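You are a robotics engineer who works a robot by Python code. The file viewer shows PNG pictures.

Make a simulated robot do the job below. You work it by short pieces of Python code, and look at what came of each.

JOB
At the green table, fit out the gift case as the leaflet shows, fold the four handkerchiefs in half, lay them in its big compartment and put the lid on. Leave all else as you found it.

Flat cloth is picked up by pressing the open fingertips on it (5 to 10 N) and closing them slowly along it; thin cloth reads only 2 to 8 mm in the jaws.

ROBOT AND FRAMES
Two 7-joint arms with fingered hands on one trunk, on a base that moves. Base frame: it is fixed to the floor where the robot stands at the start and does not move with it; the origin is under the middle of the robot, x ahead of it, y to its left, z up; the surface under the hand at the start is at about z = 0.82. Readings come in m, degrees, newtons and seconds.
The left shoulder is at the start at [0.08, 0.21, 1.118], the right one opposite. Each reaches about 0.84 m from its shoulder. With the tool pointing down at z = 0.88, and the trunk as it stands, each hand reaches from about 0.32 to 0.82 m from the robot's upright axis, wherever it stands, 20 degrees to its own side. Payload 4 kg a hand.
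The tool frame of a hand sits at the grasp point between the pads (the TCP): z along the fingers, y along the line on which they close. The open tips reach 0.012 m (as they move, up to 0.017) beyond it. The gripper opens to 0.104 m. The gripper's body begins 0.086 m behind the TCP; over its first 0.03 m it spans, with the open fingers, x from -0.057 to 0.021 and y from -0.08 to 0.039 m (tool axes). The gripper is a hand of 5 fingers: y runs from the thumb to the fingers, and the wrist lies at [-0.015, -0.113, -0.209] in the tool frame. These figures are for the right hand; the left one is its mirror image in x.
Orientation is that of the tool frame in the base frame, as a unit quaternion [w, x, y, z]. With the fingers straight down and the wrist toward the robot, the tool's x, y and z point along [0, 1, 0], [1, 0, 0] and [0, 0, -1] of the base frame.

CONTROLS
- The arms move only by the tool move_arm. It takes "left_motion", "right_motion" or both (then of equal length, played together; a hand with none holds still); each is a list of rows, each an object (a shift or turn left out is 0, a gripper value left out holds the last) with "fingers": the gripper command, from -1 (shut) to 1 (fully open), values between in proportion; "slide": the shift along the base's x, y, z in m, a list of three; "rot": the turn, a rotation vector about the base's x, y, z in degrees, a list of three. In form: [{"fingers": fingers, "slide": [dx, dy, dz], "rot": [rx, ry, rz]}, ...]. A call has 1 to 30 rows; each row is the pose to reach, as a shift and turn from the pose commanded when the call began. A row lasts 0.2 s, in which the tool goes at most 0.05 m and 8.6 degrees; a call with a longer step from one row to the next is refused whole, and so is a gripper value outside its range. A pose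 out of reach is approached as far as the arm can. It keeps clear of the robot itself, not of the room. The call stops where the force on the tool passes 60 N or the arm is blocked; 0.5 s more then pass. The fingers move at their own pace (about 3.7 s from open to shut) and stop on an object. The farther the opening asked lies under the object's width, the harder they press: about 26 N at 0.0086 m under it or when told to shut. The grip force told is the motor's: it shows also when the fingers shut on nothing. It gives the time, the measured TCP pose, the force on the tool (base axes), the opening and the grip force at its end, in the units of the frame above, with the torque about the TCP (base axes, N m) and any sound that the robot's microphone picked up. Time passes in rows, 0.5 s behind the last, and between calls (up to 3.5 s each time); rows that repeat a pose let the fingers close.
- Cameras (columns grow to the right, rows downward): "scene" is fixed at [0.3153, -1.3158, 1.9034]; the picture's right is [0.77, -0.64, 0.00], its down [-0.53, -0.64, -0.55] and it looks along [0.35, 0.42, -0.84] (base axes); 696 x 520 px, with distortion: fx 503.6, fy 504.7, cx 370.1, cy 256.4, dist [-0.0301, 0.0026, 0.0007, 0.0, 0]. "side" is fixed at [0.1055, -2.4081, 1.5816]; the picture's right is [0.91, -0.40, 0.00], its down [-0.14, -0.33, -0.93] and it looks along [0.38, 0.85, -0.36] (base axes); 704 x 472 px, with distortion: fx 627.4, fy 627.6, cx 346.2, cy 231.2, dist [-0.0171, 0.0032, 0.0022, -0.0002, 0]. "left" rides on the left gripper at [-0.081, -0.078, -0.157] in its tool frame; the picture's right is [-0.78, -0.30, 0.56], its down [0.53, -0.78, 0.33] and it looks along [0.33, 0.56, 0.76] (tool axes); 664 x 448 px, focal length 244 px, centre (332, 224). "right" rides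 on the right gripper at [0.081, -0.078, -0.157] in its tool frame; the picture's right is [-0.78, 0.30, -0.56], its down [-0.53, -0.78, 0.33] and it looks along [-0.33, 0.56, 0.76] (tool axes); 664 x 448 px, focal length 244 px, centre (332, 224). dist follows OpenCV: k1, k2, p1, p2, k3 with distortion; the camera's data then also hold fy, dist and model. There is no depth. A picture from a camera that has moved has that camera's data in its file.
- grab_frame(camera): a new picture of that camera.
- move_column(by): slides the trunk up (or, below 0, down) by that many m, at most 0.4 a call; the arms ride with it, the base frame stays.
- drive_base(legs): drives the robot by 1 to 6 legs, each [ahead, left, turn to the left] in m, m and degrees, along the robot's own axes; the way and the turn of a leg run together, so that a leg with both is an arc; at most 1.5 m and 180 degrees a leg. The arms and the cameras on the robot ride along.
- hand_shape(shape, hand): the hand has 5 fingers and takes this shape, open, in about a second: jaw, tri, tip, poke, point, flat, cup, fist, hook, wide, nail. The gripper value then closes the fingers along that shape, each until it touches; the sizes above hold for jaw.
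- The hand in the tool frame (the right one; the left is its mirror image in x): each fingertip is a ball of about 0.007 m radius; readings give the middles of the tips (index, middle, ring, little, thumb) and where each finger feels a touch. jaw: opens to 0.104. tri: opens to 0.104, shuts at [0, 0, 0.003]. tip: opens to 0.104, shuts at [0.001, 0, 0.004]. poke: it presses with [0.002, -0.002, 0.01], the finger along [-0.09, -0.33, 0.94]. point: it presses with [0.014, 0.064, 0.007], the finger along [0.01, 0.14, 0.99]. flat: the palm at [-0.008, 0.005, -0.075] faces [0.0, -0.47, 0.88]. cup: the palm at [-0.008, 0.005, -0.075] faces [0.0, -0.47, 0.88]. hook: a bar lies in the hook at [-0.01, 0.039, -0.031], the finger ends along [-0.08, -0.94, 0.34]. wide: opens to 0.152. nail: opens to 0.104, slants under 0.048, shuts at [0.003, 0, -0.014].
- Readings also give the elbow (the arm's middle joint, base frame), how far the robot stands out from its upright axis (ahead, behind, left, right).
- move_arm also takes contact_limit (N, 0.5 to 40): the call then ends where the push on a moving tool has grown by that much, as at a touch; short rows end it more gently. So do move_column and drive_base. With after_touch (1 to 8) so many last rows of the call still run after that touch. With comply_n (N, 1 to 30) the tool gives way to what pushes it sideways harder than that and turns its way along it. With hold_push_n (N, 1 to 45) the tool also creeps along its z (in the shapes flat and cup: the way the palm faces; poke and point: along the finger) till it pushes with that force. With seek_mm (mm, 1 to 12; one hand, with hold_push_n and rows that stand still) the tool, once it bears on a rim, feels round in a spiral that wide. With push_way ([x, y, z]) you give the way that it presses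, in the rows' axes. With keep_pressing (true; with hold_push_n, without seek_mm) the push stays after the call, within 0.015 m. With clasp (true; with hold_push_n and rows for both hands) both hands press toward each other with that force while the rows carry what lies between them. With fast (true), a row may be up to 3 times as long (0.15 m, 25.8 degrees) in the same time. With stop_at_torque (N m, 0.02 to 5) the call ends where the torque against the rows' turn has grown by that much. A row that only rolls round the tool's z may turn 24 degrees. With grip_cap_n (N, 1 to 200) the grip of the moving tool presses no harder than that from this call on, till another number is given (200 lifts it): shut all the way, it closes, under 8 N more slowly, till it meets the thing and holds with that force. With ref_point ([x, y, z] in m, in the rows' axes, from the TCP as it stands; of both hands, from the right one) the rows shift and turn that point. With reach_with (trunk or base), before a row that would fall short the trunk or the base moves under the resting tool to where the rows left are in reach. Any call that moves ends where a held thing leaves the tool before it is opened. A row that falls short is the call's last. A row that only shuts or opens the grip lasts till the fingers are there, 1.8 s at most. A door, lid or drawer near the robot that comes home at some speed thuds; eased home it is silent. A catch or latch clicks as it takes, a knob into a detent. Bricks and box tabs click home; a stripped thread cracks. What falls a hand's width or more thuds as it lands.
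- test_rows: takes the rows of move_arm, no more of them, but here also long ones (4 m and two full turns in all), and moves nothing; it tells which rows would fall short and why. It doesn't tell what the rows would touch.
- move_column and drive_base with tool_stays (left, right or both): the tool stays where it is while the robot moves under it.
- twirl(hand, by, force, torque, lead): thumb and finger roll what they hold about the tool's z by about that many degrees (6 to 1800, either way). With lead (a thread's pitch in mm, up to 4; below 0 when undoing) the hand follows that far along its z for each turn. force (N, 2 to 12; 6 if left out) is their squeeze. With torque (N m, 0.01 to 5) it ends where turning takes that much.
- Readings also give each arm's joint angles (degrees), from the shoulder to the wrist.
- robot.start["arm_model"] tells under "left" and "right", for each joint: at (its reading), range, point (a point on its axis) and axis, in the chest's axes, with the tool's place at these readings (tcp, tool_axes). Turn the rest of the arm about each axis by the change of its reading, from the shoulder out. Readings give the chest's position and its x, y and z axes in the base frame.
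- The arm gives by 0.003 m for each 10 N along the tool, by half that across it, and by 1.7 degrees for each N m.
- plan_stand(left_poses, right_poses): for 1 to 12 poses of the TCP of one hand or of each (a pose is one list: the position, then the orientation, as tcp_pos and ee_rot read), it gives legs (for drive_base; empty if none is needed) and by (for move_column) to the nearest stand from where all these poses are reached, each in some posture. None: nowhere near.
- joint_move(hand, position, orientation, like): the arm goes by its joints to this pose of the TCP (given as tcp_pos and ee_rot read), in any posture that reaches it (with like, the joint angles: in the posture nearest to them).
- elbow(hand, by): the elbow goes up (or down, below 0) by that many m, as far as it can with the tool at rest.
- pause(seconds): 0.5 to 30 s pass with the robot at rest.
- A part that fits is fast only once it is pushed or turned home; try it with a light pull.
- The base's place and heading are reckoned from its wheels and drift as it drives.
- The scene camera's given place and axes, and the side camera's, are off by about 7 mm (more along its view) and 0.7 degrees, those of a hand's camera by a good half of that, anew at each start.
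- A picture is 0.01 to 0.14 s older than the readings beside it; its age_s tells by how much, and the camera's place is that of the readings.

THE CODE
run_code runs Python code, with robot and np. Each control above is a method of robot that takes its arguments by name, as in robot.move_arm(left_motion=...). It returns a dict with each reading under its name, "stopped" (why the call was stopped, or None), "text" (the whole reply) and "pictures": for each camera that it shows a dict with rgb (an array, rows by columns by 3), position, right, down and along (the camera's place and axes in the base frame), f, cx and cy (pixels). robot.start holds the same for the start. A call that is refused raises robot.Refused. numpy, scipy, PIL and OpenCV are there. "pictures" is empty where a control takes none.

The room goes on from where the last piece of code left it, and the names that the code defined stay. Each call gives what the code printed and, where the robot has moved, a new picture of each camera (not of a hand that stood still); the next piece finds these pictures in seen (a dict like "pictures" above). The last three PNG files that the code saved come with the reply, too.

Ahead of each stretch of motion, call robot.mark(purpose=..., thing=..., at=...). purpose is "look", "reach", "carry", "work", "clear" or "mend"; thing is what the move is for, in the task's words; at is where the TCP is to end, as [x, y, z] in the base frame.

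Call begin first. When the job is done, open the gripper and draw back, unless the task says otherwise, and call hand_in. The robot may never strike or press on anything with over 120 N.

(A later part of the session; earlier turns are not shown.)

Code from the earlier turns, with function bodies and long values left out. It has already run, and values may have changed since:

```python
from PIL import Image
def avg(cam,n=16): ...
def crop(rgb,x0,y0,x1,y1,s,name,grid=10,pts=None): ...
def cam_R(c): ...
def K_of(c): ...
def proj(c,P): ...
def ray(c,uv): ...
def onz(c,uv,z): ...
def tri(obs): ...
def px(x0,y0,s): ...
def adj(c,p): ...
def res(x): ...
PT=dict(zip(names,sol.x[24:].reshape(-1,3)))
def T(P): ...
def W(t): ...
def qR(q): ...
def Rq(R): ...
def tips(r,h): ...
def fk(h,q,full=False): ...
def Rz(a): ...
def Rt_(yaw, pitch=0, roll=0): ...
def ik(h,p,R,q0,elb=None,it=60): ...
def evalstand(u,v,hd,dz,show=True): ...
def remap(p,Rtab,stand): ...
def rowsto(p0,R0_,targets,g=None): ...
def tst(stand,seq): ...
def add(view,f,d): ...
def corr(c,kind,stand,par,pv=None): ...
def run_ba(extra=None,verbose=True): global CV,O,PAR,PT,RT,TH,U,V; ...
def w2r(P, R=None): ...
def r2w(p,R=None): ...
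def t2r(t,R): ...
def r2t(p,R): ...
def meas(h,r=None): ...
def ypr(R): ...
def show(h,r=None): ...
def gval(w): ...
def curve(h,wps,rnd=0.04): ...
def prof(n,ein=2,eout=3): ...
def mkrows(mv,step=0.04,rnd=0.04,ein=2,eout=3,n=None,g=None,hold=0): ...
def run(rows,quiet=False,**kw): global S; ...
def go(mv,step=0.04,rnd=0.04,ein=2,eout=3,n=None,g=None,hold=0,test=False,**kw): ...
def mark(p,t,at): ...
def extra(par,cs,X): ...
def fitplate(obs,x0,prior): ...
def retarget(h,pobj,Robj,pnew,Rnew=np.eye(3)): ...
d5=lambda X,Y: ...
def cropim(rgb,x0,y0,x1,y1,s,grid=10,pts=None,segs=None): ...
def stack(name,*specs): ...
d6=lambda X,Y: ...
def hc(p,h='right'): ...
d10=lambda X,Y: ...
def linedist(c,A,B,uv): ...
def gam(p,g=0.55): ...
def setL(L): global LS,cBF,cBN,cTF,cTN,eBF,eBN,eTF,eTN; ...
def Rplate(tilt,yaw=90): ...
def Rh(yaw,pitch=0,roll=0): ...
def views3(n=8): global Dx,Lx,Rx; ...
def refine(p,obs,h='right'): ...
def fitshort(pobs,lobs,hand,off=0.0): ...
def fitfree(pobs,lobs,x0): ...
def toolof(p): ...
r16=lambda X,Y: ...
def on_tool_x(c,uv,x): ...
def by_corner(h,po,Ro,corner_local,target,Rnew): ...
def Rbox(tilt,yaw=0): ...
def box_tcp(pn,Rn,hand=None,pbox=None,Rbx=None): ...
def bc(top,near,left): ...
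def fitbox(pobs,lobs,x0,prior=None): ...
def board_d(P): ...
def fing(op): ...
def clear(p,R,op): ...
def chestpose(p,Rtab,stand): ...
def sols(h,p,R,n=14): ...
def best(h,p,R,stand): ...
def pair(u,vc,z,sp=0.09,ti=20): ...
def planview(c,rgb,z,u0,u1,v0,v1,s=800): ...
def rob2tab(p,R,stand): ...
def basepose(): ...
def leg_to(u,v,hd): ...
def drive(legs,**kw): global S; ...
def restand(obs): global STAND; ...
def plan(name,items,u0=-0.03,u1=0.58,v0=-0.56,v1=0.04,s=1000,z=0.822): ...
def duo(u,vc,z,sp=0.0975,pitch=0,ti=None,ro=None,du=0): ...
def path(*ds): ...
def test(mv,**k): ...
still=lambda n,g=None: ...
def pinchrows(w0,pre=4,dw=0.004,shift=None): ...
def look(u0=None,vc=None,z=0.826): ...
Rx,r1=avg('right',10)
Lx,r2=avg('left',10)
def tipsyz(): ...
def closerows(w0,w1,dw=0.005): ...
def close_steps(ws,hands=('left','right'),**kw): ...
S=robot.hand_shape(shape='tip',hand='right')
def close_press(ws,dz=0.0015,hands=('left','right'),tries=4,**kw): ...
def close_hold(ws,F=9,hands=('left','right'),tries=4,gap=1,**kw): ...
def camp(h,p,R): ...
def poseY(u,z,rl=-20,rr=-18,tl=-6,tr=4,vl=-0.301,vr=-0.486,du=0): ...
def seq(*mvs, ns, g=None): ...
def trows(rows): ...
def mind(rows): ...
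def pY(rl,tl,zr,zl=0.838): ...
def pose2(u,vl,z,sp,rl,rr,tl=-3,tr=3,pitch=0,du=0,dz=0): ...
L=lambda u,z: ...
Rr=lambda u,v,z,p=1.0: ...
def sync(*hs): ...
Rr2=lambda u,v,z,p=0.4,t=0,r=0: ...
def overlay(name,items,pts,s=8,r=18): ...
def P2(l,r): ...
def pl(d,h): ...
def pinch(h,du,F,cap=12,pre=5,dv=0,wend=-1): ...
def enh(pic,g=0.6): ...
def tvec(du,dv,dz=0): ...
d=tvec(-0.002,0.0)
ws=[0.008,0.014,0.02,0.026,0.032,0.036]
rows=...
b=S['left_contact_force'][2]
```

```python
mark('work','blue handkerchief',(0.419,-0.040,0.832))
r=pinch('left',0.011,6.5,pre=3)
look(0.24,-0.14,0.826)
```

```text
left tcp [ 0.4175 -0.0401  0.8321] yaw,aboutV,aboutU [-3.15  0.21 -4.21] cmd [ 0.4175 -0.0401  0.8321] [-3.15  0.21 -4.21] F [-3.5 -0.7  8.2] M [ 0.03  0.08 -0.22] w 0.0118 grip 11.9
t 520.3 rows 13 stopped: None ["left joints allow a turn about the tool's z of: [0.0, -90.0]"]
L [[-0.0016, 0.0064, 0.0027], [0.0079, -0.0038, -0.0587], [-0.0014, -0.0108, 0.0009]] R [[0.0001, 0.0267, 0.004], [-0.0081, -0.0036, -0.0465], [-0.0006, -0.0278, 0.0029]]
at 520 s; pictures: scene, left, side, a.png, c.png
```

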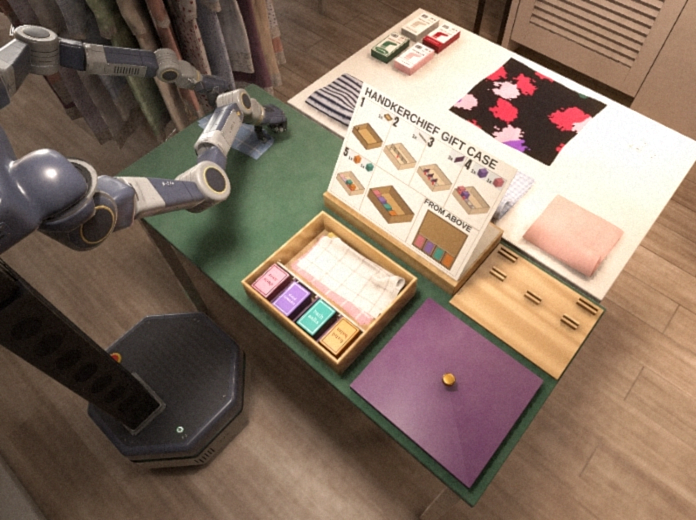

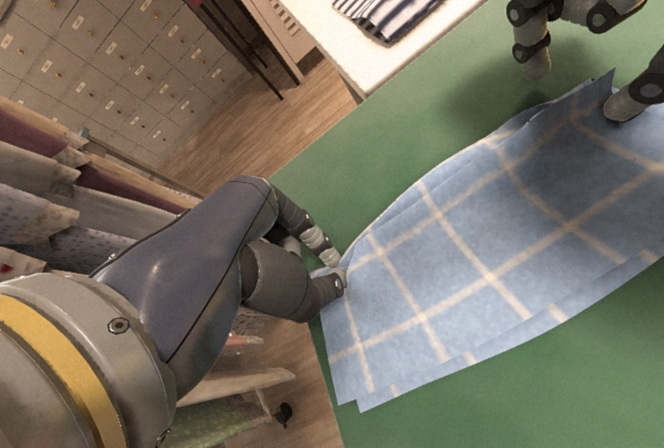

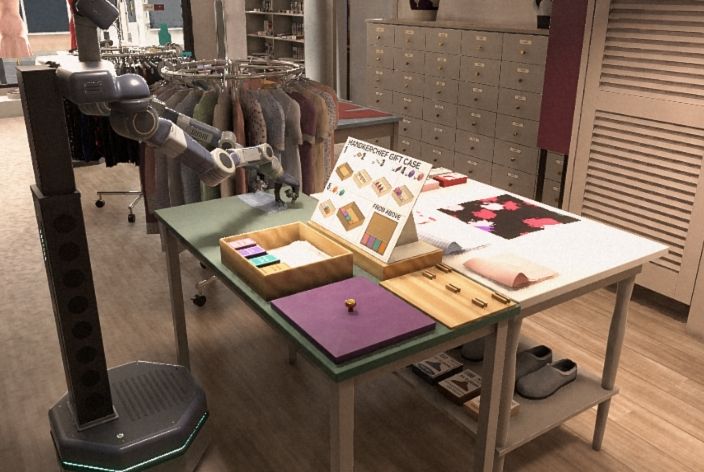

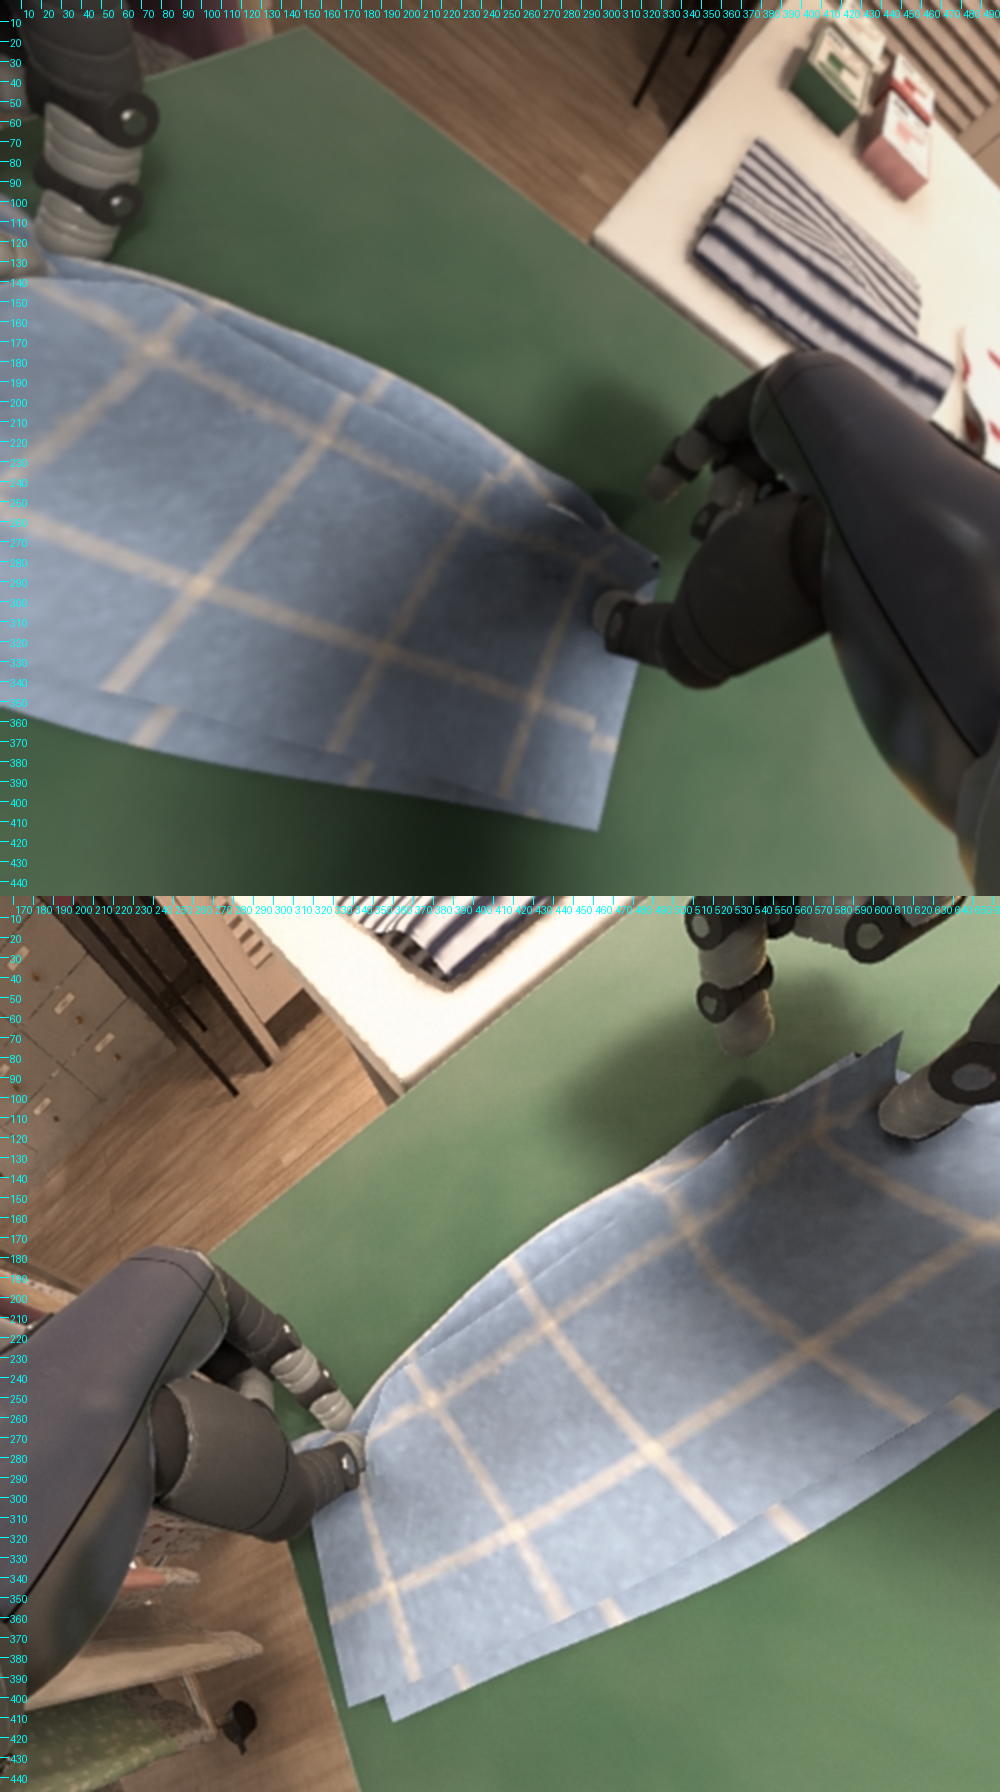

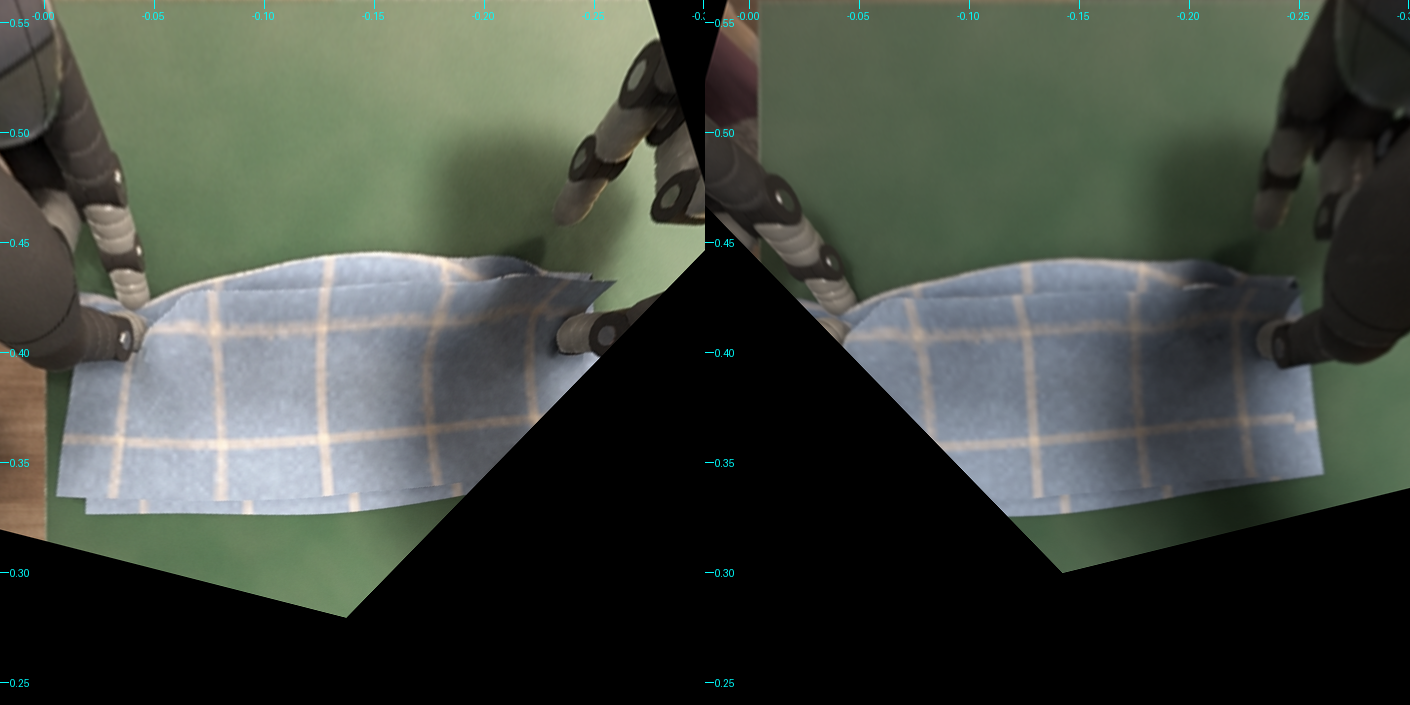

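```python
rows=seq(P2(None,(0.431,-0.230,0.841,3,0,5)),P2(None,(0.4295,-0.2275,0.836,3,0,5.5)),ns=[1,1])
r=run(rows)
mark('work','blue handkerchief',(0.419,-0.228,0.832))
r=pinch('right',-0.010,6.5)
look(0.24,-0.14,0.826)
```

```text
right tcp [ 0.4285 -0.2286  0.8366] yaw,aboutV,aboutU [ 2.78 -0.24  5.51] cmd [ 0.4295 -0.2275  0.836 ] [3.  0.  5.5] F [ 2.3 -1.5 -3.2] M [0.12 0.02 0.31] w 0.0389 grip 0.1
t 521.1 rows 2 stopped: None ["right joints allow a turn about the tool's z of: [30.0, -50.0]"]
right tcp [ 0.42   -0.227   0.8331] yaw,aboutV,aboutU [ 2.86 -0.42  5.66] cmd [ 0.42   -0.227   0.8331] [ 2.86 -0.42  5.66] F [-0.8 -0.3  6.2] M [-0.   -0.13  0.05] w 0.0018 grip 12.3
t 525.0 rows 13 stopped: None ["right joints allow a turn about the tool's z of: [30.0, -50.0]"]
L [[-0.0018, 0.0055, 0.0027], [0.0079, -0.0038, -0.0587], [-0.0006, -0.01, 0.0022]] R [[0.0021, 0.0034, 0.0042], [-0.0081, -0.0041, -0.0538], [-0.0001, -0.0137, 0.0037]]
at 525 s; pictures: scene, right, side, a.png, c.png
```

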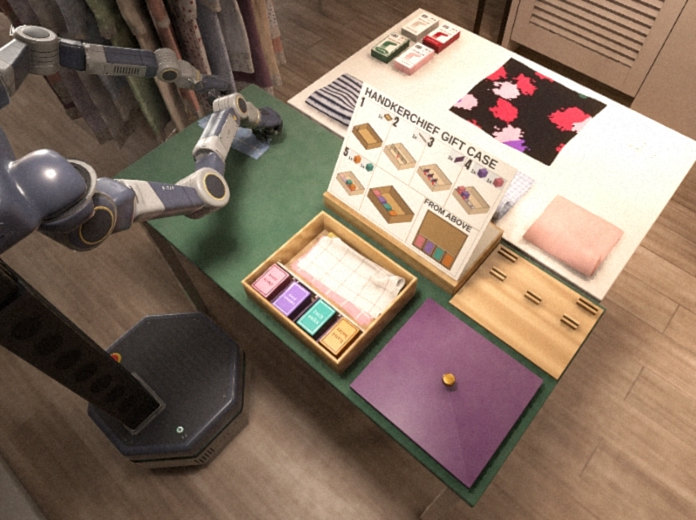

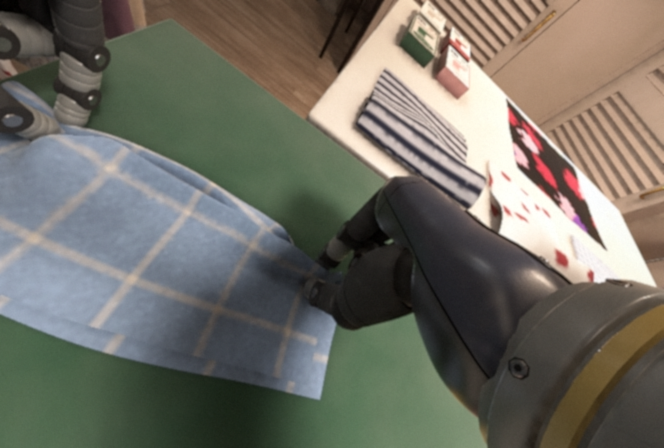

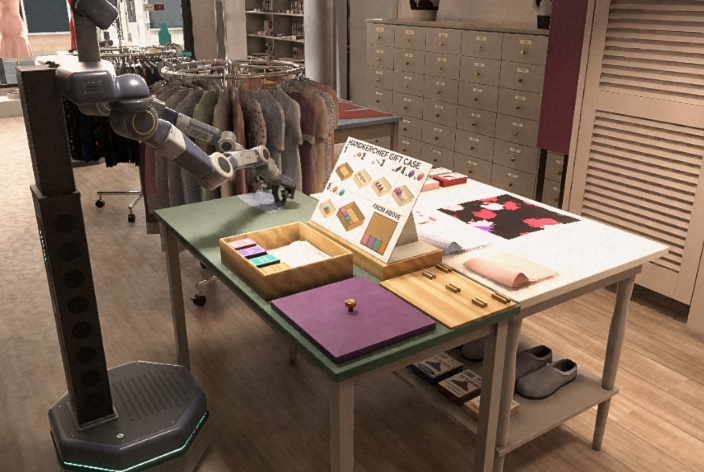

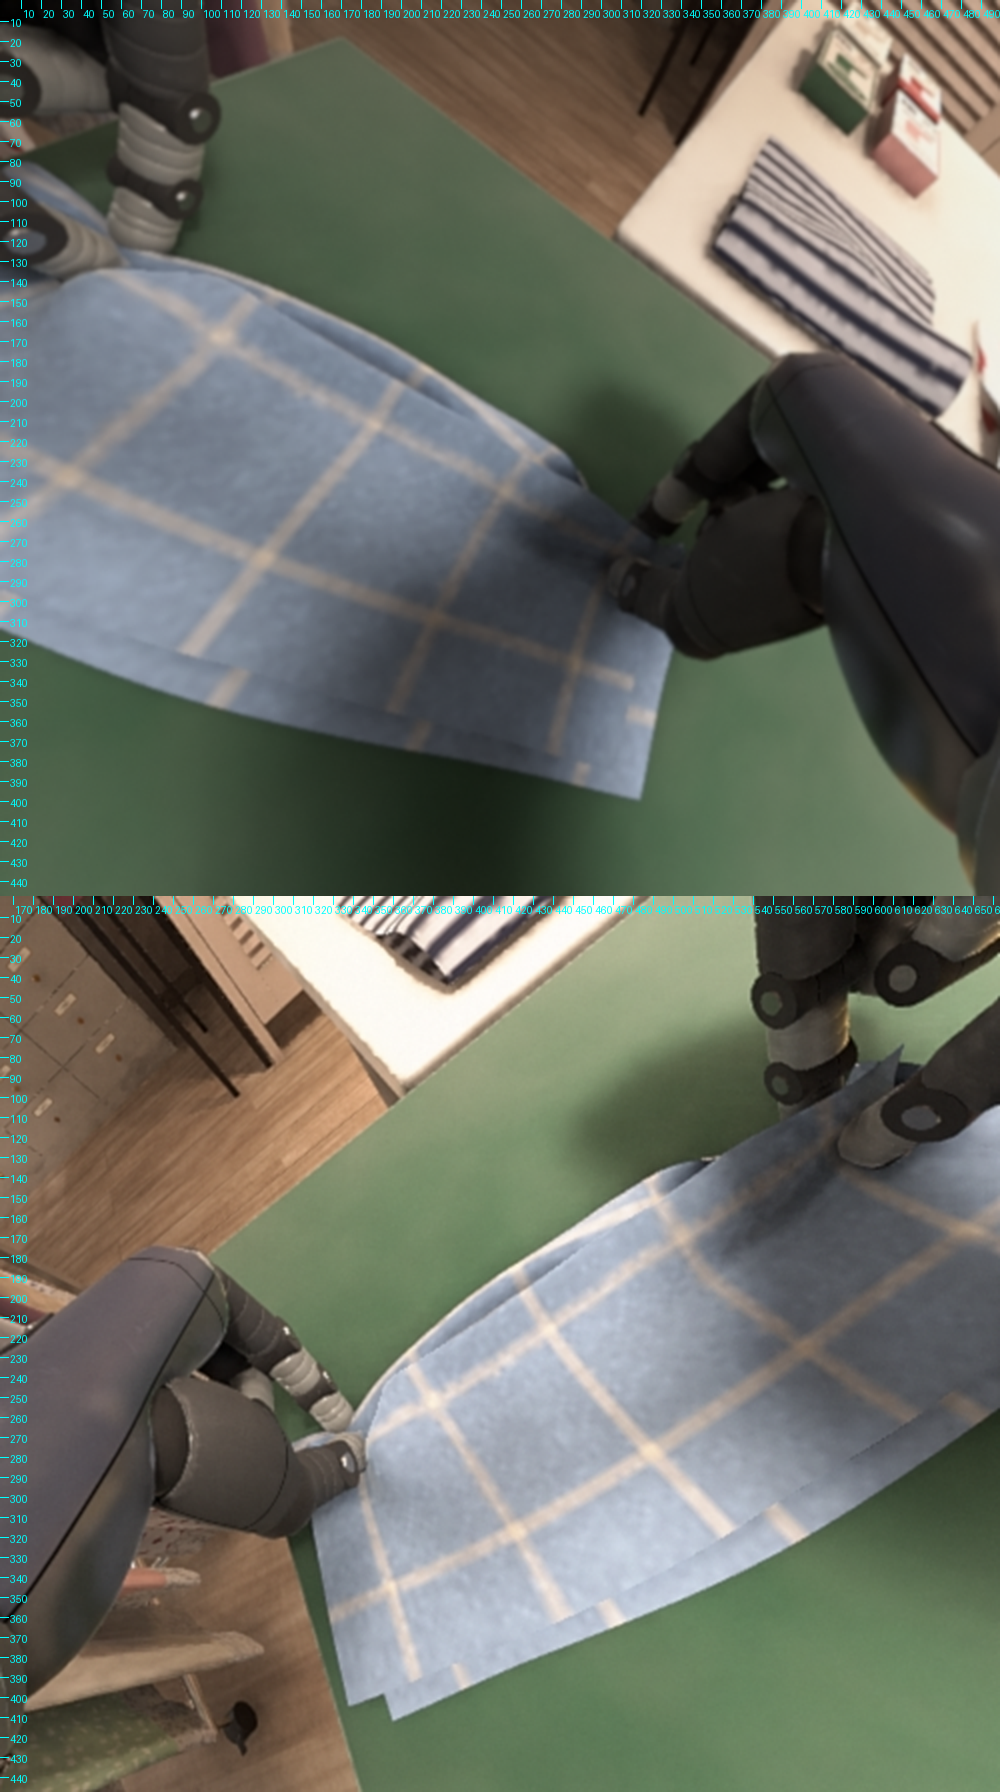

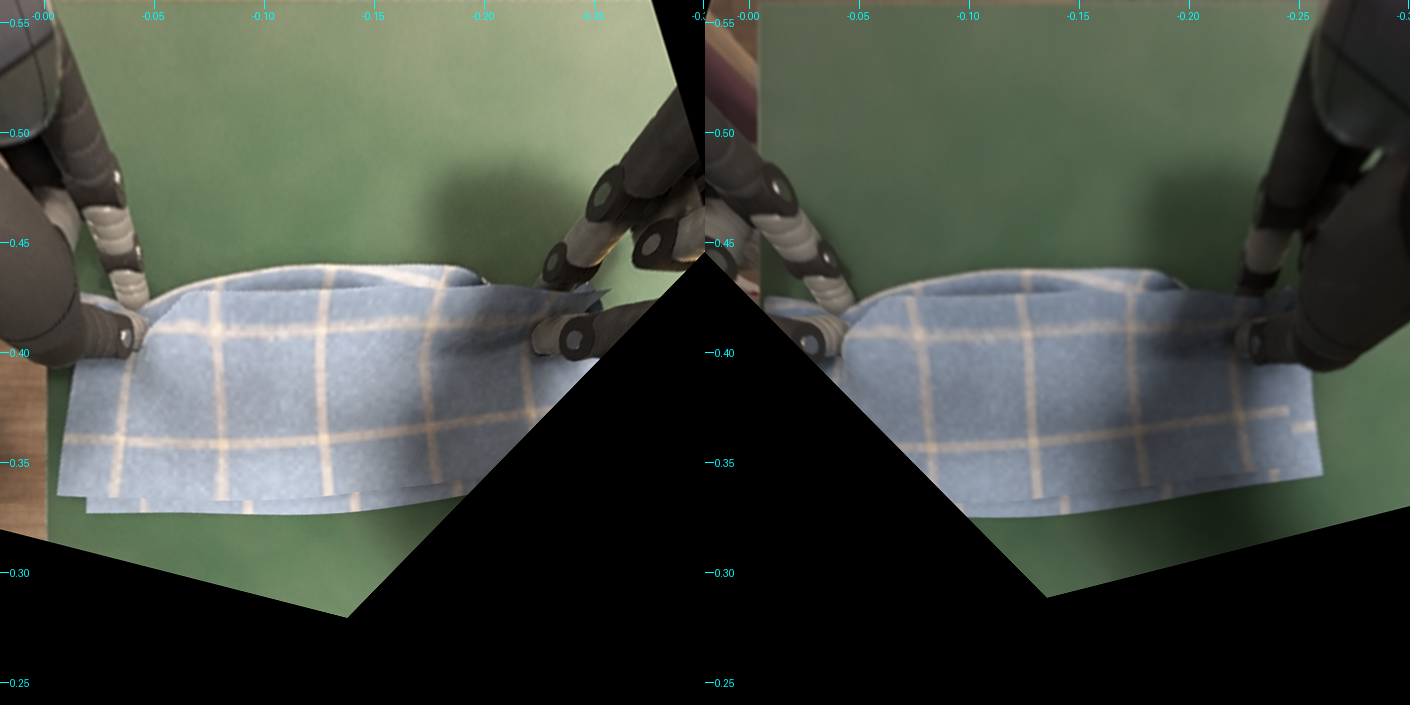

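```python
sync()
sp=0.188
mark('carry','blue handkerchief',(0.23,-0.830,0.88))
wp=[pose2(0.415,-0.040,0.862,sp,-4,5.5,du=-0.001),pose2(0.39,-0.040,0.90,sp,-4,5.5),pose2(0.35,-0.042,0.945,sp,-4,5.5),pose2(0.29,-0.10,1.01,sp,-4.5,5)]
rows=mkrows(path(*wp),step=0.025,rnd=0.03,ein=3,eout=3)
print(mind(rows))
if trows(rows):
    r=run(rows); tipsyz()
    print(T(r2w(S['right_elbow'])),T(r2w(S['left_elbow'])))
    pR,pL=r['pictures']['right'],r['pictures']['left']
    Image.fromarray(pR['rgb']).resize((1328,896),Image.BICUBIC).save('a.png')
    Image.fromarray(pL['rgb']).resize((1328,896),Image.BICUBIC).save('b.png')
    stack('c.png',(r['pictures']['side'],200,120,320,240,8))
```

```text
[0.06  0.061 0.061 0.061 0.061 0.061 0.061 0.061 0.061 0.061 0.061 0.061 0.061]
['every row is in reach']
left tcp [ 0.2914 -0.0983  1.0052] yaw,aboutV,aboutU [-2.99  0.23 -4.37] cmd [ 0.29 -0.1   1.01] [-3.   0.  -4.5] F [-0.7  0.6 -2.1] M [-0.02 -0.26 -0.32] w 0.0084 grip 11.8
right tcp [ 0.2895 -0.2889  1.0039] yaw,aboutV,aboutU [3.23 0.49 5.35] cmd [ 0.29  -0.288  1.01 ] [3. 0. 5.] F [ 2.1  1.6 -1.7] M [-0.17  0.33 -0.09] w 0.0011 grip 12.2
t 528.6 rows 13 stopped: None ["left joints allow a turn about the tool's z of: [190.0, -140.0]", "right joints allow a turn about the tool's z of: [40.0, -160.0]"]
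L [[-0.0024, 0.007, 0.0011], [0.0079, -0.0038, -0.0587], [-0.0008, -0.009, 0.0028]] R [[0.0018, 0.0019, 0.004], [-0.0083, -0.0024, -0.0578], [-0.0002, -0.0129, 0.0033]]
[ 0.0368 -0.5228  1.029 ] [0.0058 0.1774 1.274 ]
Traceback (most recent call last):
  File "code223", line 10, in <module>
    pR,pL=r['pictures']['right'],r['pictures']['left']
          ~~~~~~~~~~~~~^^^^^^^^^
KeyError: 'right'
at 529 s; pictures: scene, right, left, side
```

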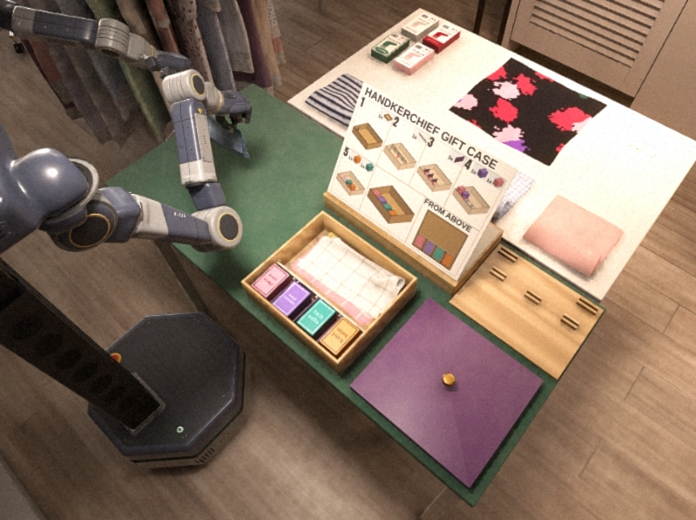

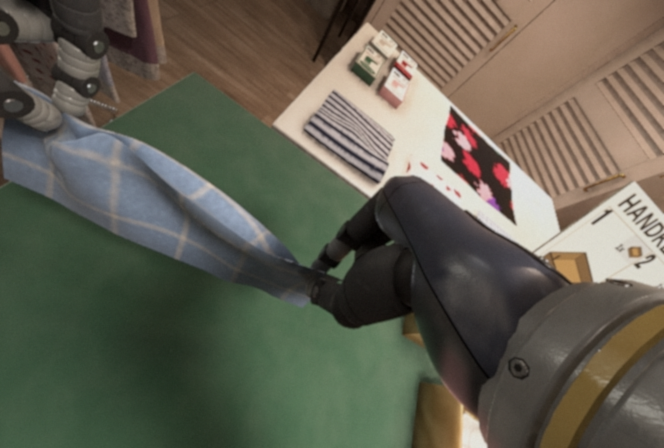

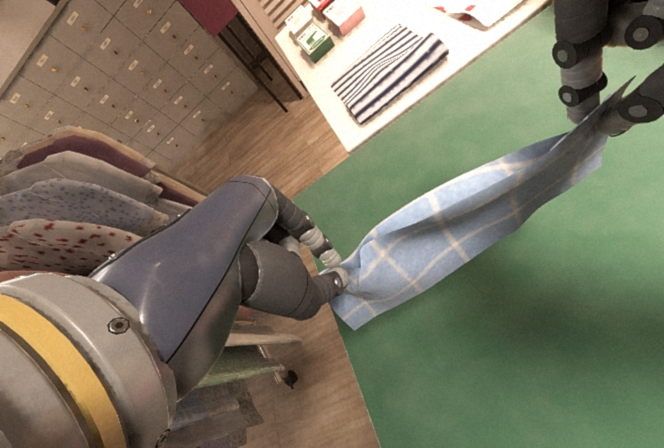

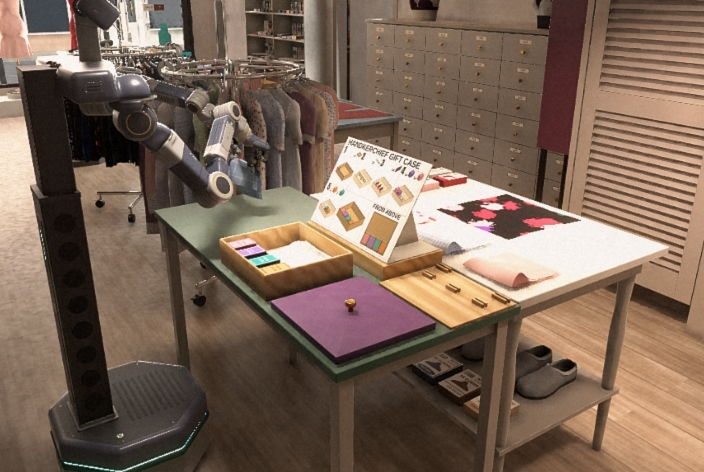

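```python
pR,pL=seen['right'],seen['left']
stack('a.png',(enh(pR,0.75),0,60,360,330,4))
stack('b.png',(enh(pL,0.8),304,60,664,340,4))
stack('c.png',(enh(seen['side'],0.8),210,140,290,210,9),(enh(seen['scene'],0.8),190,100,270,170,9))
print(S['time'],list(pR.keys()))
```

```text
528.6 ['position', 'right', 'down', 'along', 'f', 'cx', 'cy', 'age_s', 'rgb']
at 529 s; pictures: a.png, b.png, c.png
```

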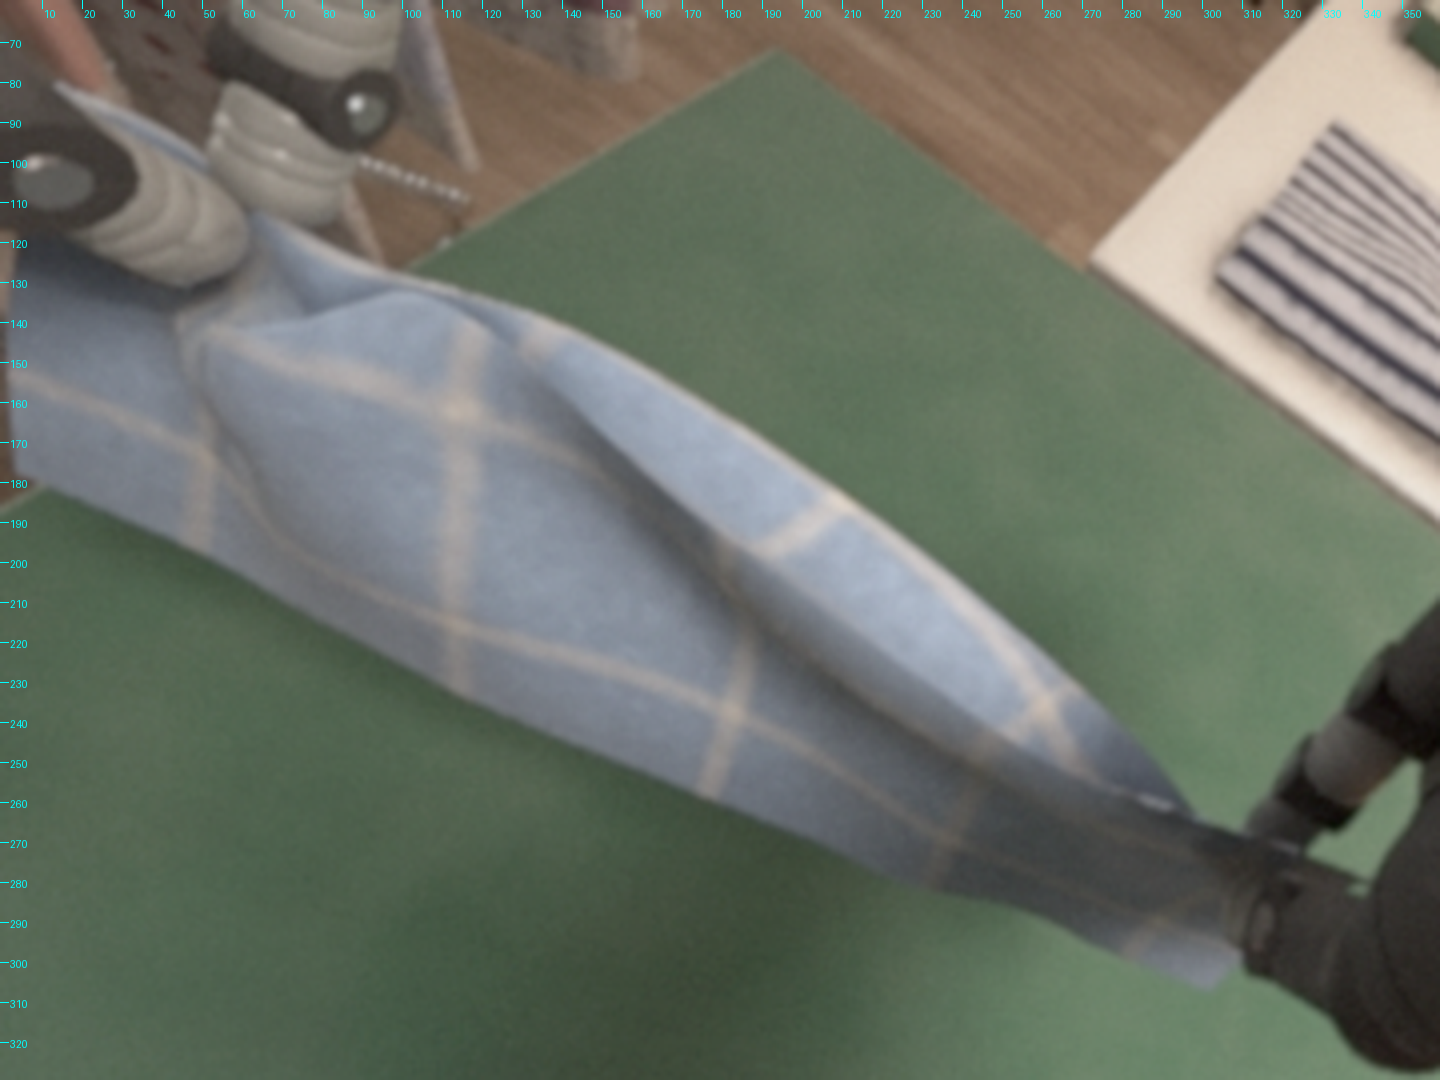

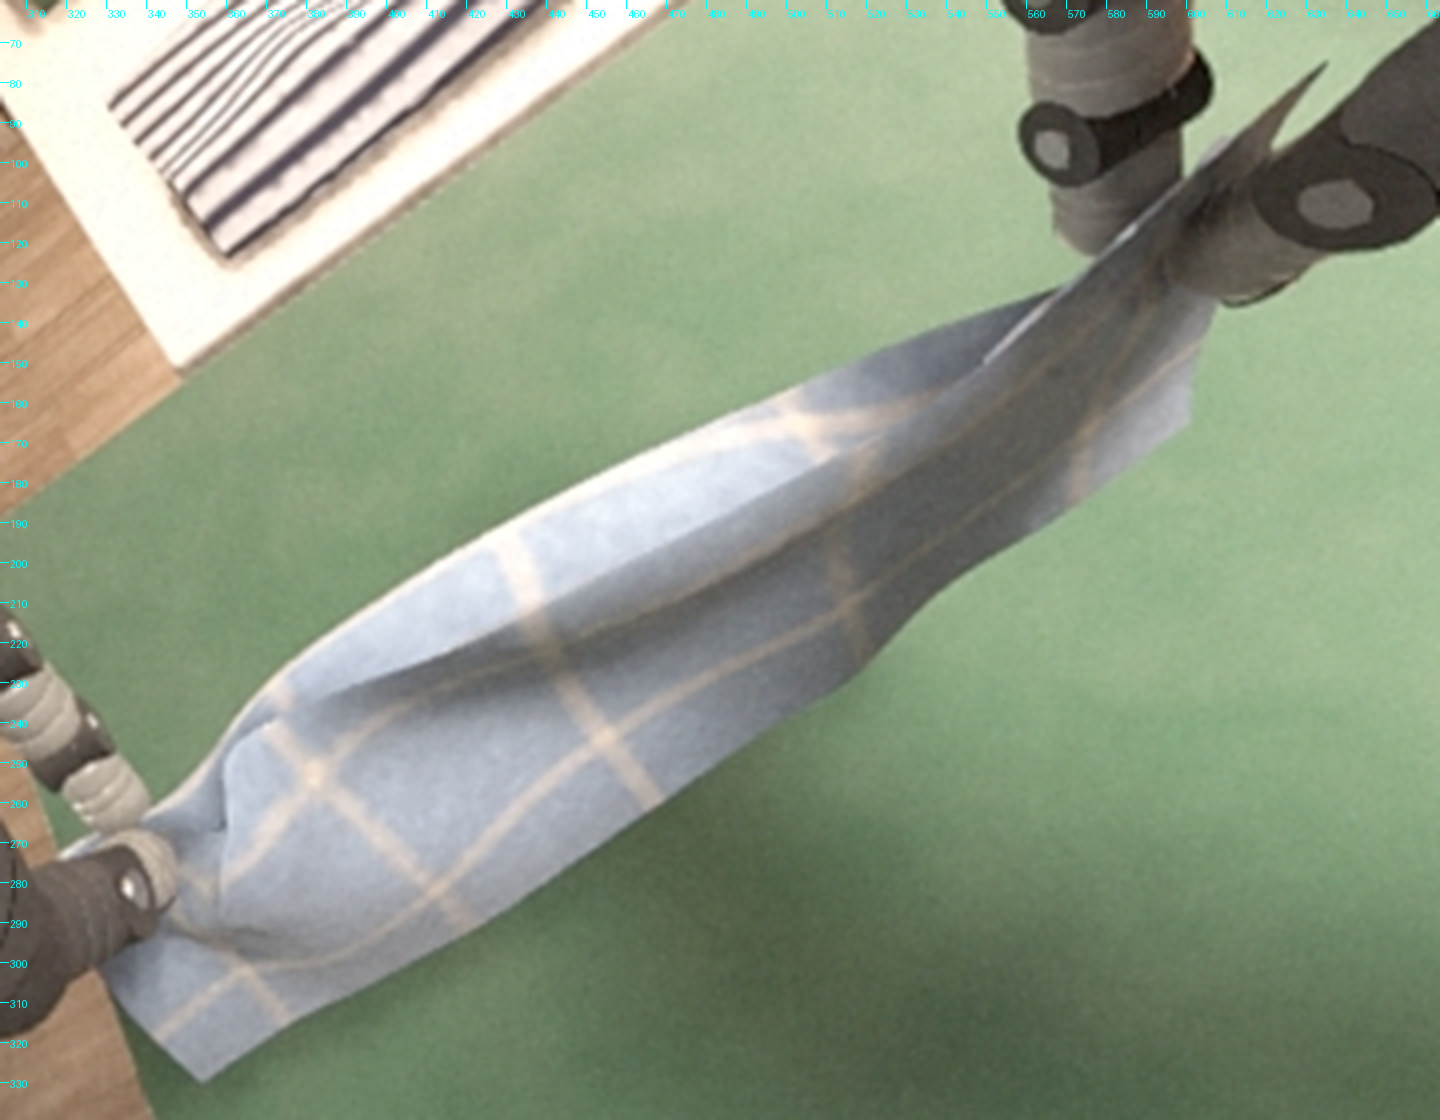

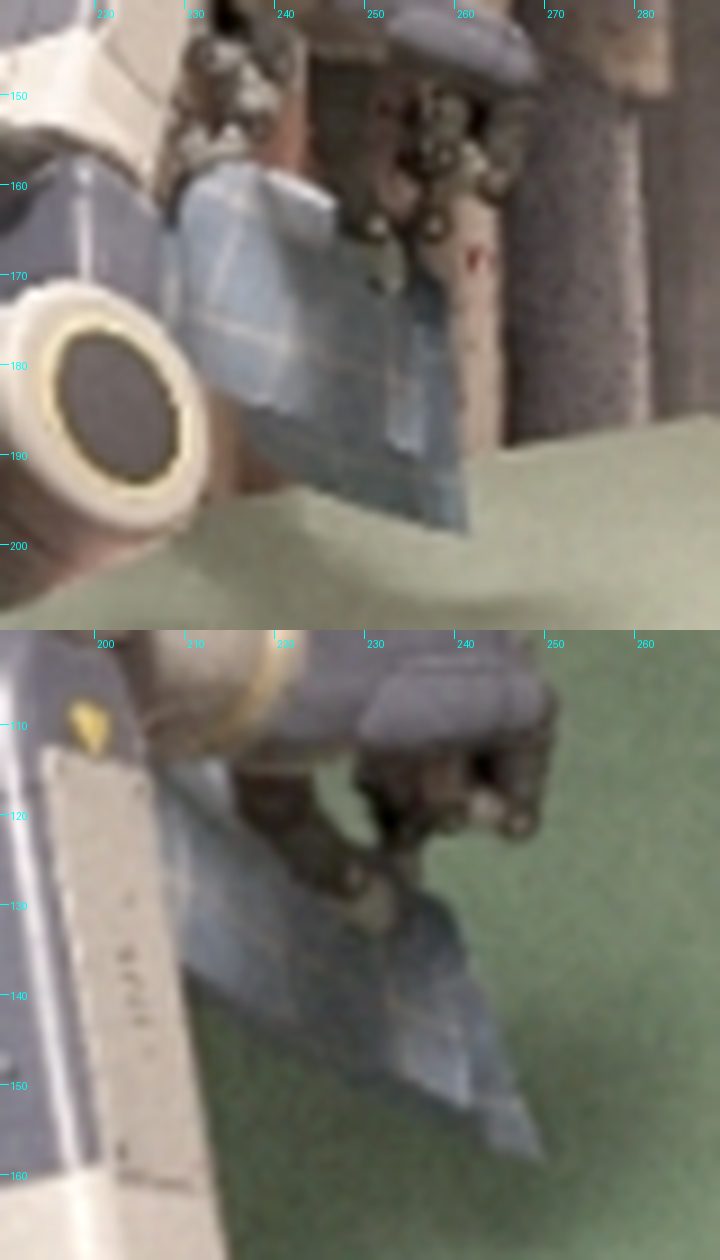

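```python
wp=[pose2(0.22,-0.17,1.04,sp,-4.5,5),pose2(0.146,-0.345,1.04,sp,-4.5,5,pitch=-2)]
rows=mkrows(path(*wp),step=0.03,rnd=0.04,ein=3,eout=5)
print(mind(rows))
if trows(rows):
    r=run(rows); tipsyz()
    print(T(r2w(S['right_elbow'])),T(r2w(S['left_elbow'])))
    if not r['stopped']:
        lg=leg_to(-0.243,-0.575,0.3); print(lg)
        drive([lg]); tipsyz()
```

```text
[0.061 0.061 0.061 0.061 0.061 0.061 0.061 0.061 0.061 0.061 0.061 0.061 0.061 0.062]
['every row is in reach']
left tcp [ 0.1474 -0.3438  1.0347] yaw,aboutV,aboutU [-2.74 -1.96 -4.41] cmd [ 0.146 -0.345  1.04 ] [-3.  -2.  -4.5] F [-0.4  0.1 -0.4] M [ 0.11 -0.01 -0.28] w 0.0084 grip 12.0
right tcp [ 0.1453 -0.5333  1.0346] yaw,aboutV,aboutU [ 3.22 -1.61  5.13] cmd [ 0.146 -0.533  1.04 ] [ 3. -2.  5.] F [ 2.4  0.2 -2.9] M [-0.17  0.12  0.2 ] w 0.0011 grip 12.3
t 532.8 rows 14 stopped: None ["left joints allow a turn about the tool's z of: [70.0, -80.0]", "right joints allow a turn about the tool's z of: [20.0, -220.0]"]
L [[-0.0024, 0.007, 0.0011], [0.0079, -0.0038, -0.0587], [-0.0008, -0.009, 0.0028]] R [[0.0018, 0.0019, 0.004], [-0.0083, -0.0024, -0.0578], [-0.0002, -0.0129, 0.0033]]
[-0.1085 -0.5719  0.97  ] [ 0.1354 -0.0291  1.277 ]
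[-0.0034288256402272544, -0.29662902153218745, -0.29974478494824336]
left tcp [ 0.1444 -0.6329  1.0348] yaw,aboutV,aboutU [-2.9  -2.05 -4.33] cmd [ 0.1444 -0.6329  1.0348] [-2.9  -2.05 -4.33] F [ 0.3 -0.9 -1.4] M [ 0.34 -0.02 -0.1 ] w 0.0084 grip 12.3
right tcp [ 0.1422 -0.8226  1.0338] yaw,aboutV,aboutU [ 3.13 -1.62  5.29] cmd [ 0.1422 -0.8226  1.0338] [ 3.13 -1.62  5.29] F [ 0.1  0.6 -1.8] M [-0.1   0.03  0.17] w 0.0011 grip 12.1
t 535.5 None [-0.2419 -0.5681  0.1997]
L [[-0.0024, 0.007, 0.0011], [0.0079, -0.0038, -0.0587], [-0.0008, -0.009, 0.0028]] R [[0.0018, 0.0019, 0.004], [-0.0083, -0.0024, -0.0578], [-0.0002, -0.0129, 0.0033]]
at 536 s; pictures: scene, right, left, side
```

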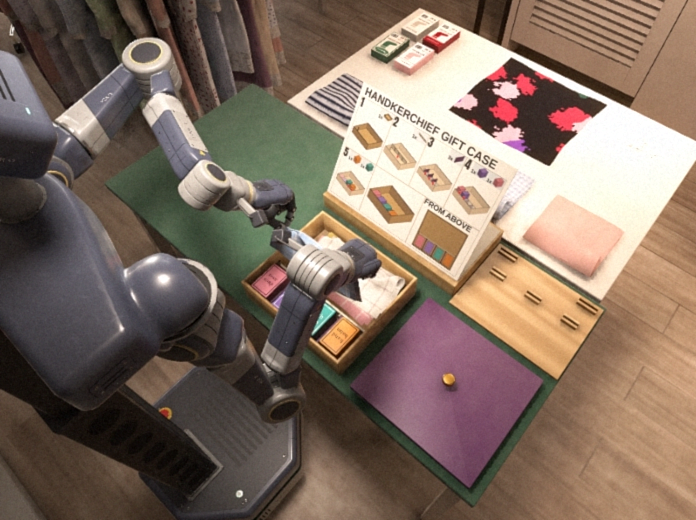

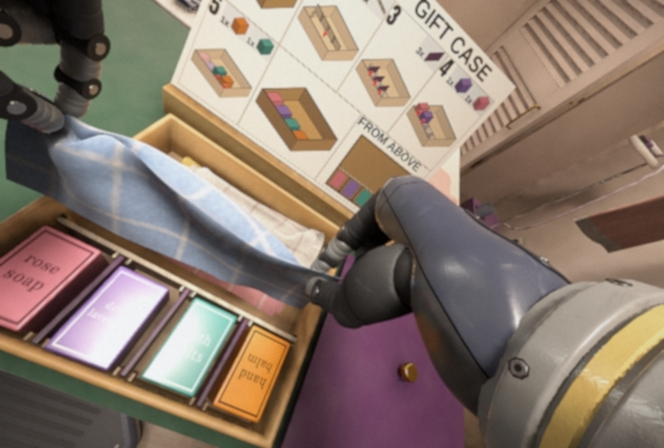

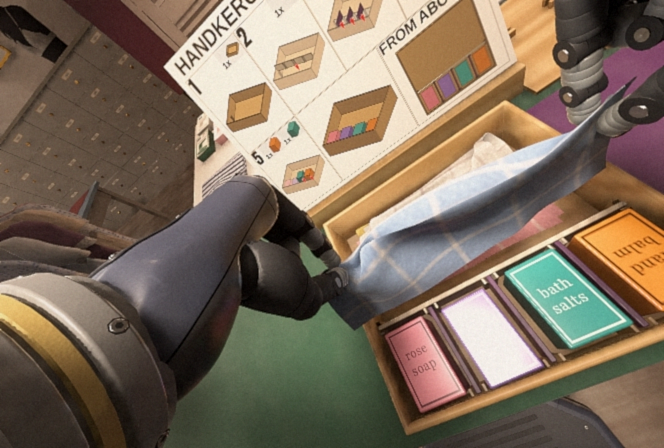

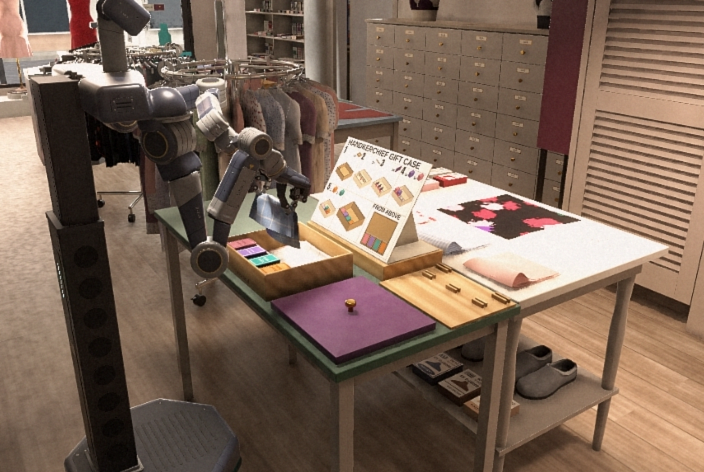

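```python
pR,pL,pD,pS=seen['right'],seen['left'],seen['side'],seen['scene']
overlay('a.png',[(pR,'right'),(pL,'left')],{k:PT[k] for k in('case_nl','case_fl','case_fr','case_nr')})
stack('b.png',(enh(pD,0.75),235,170,335,270,11))
stack('c.png',(enh(pR,0.7),0,90,340,330,4),(enh(pL,0.7),320,70,660,340,4))
```

```text
at 536 s; pictures: a.png, b.png
```

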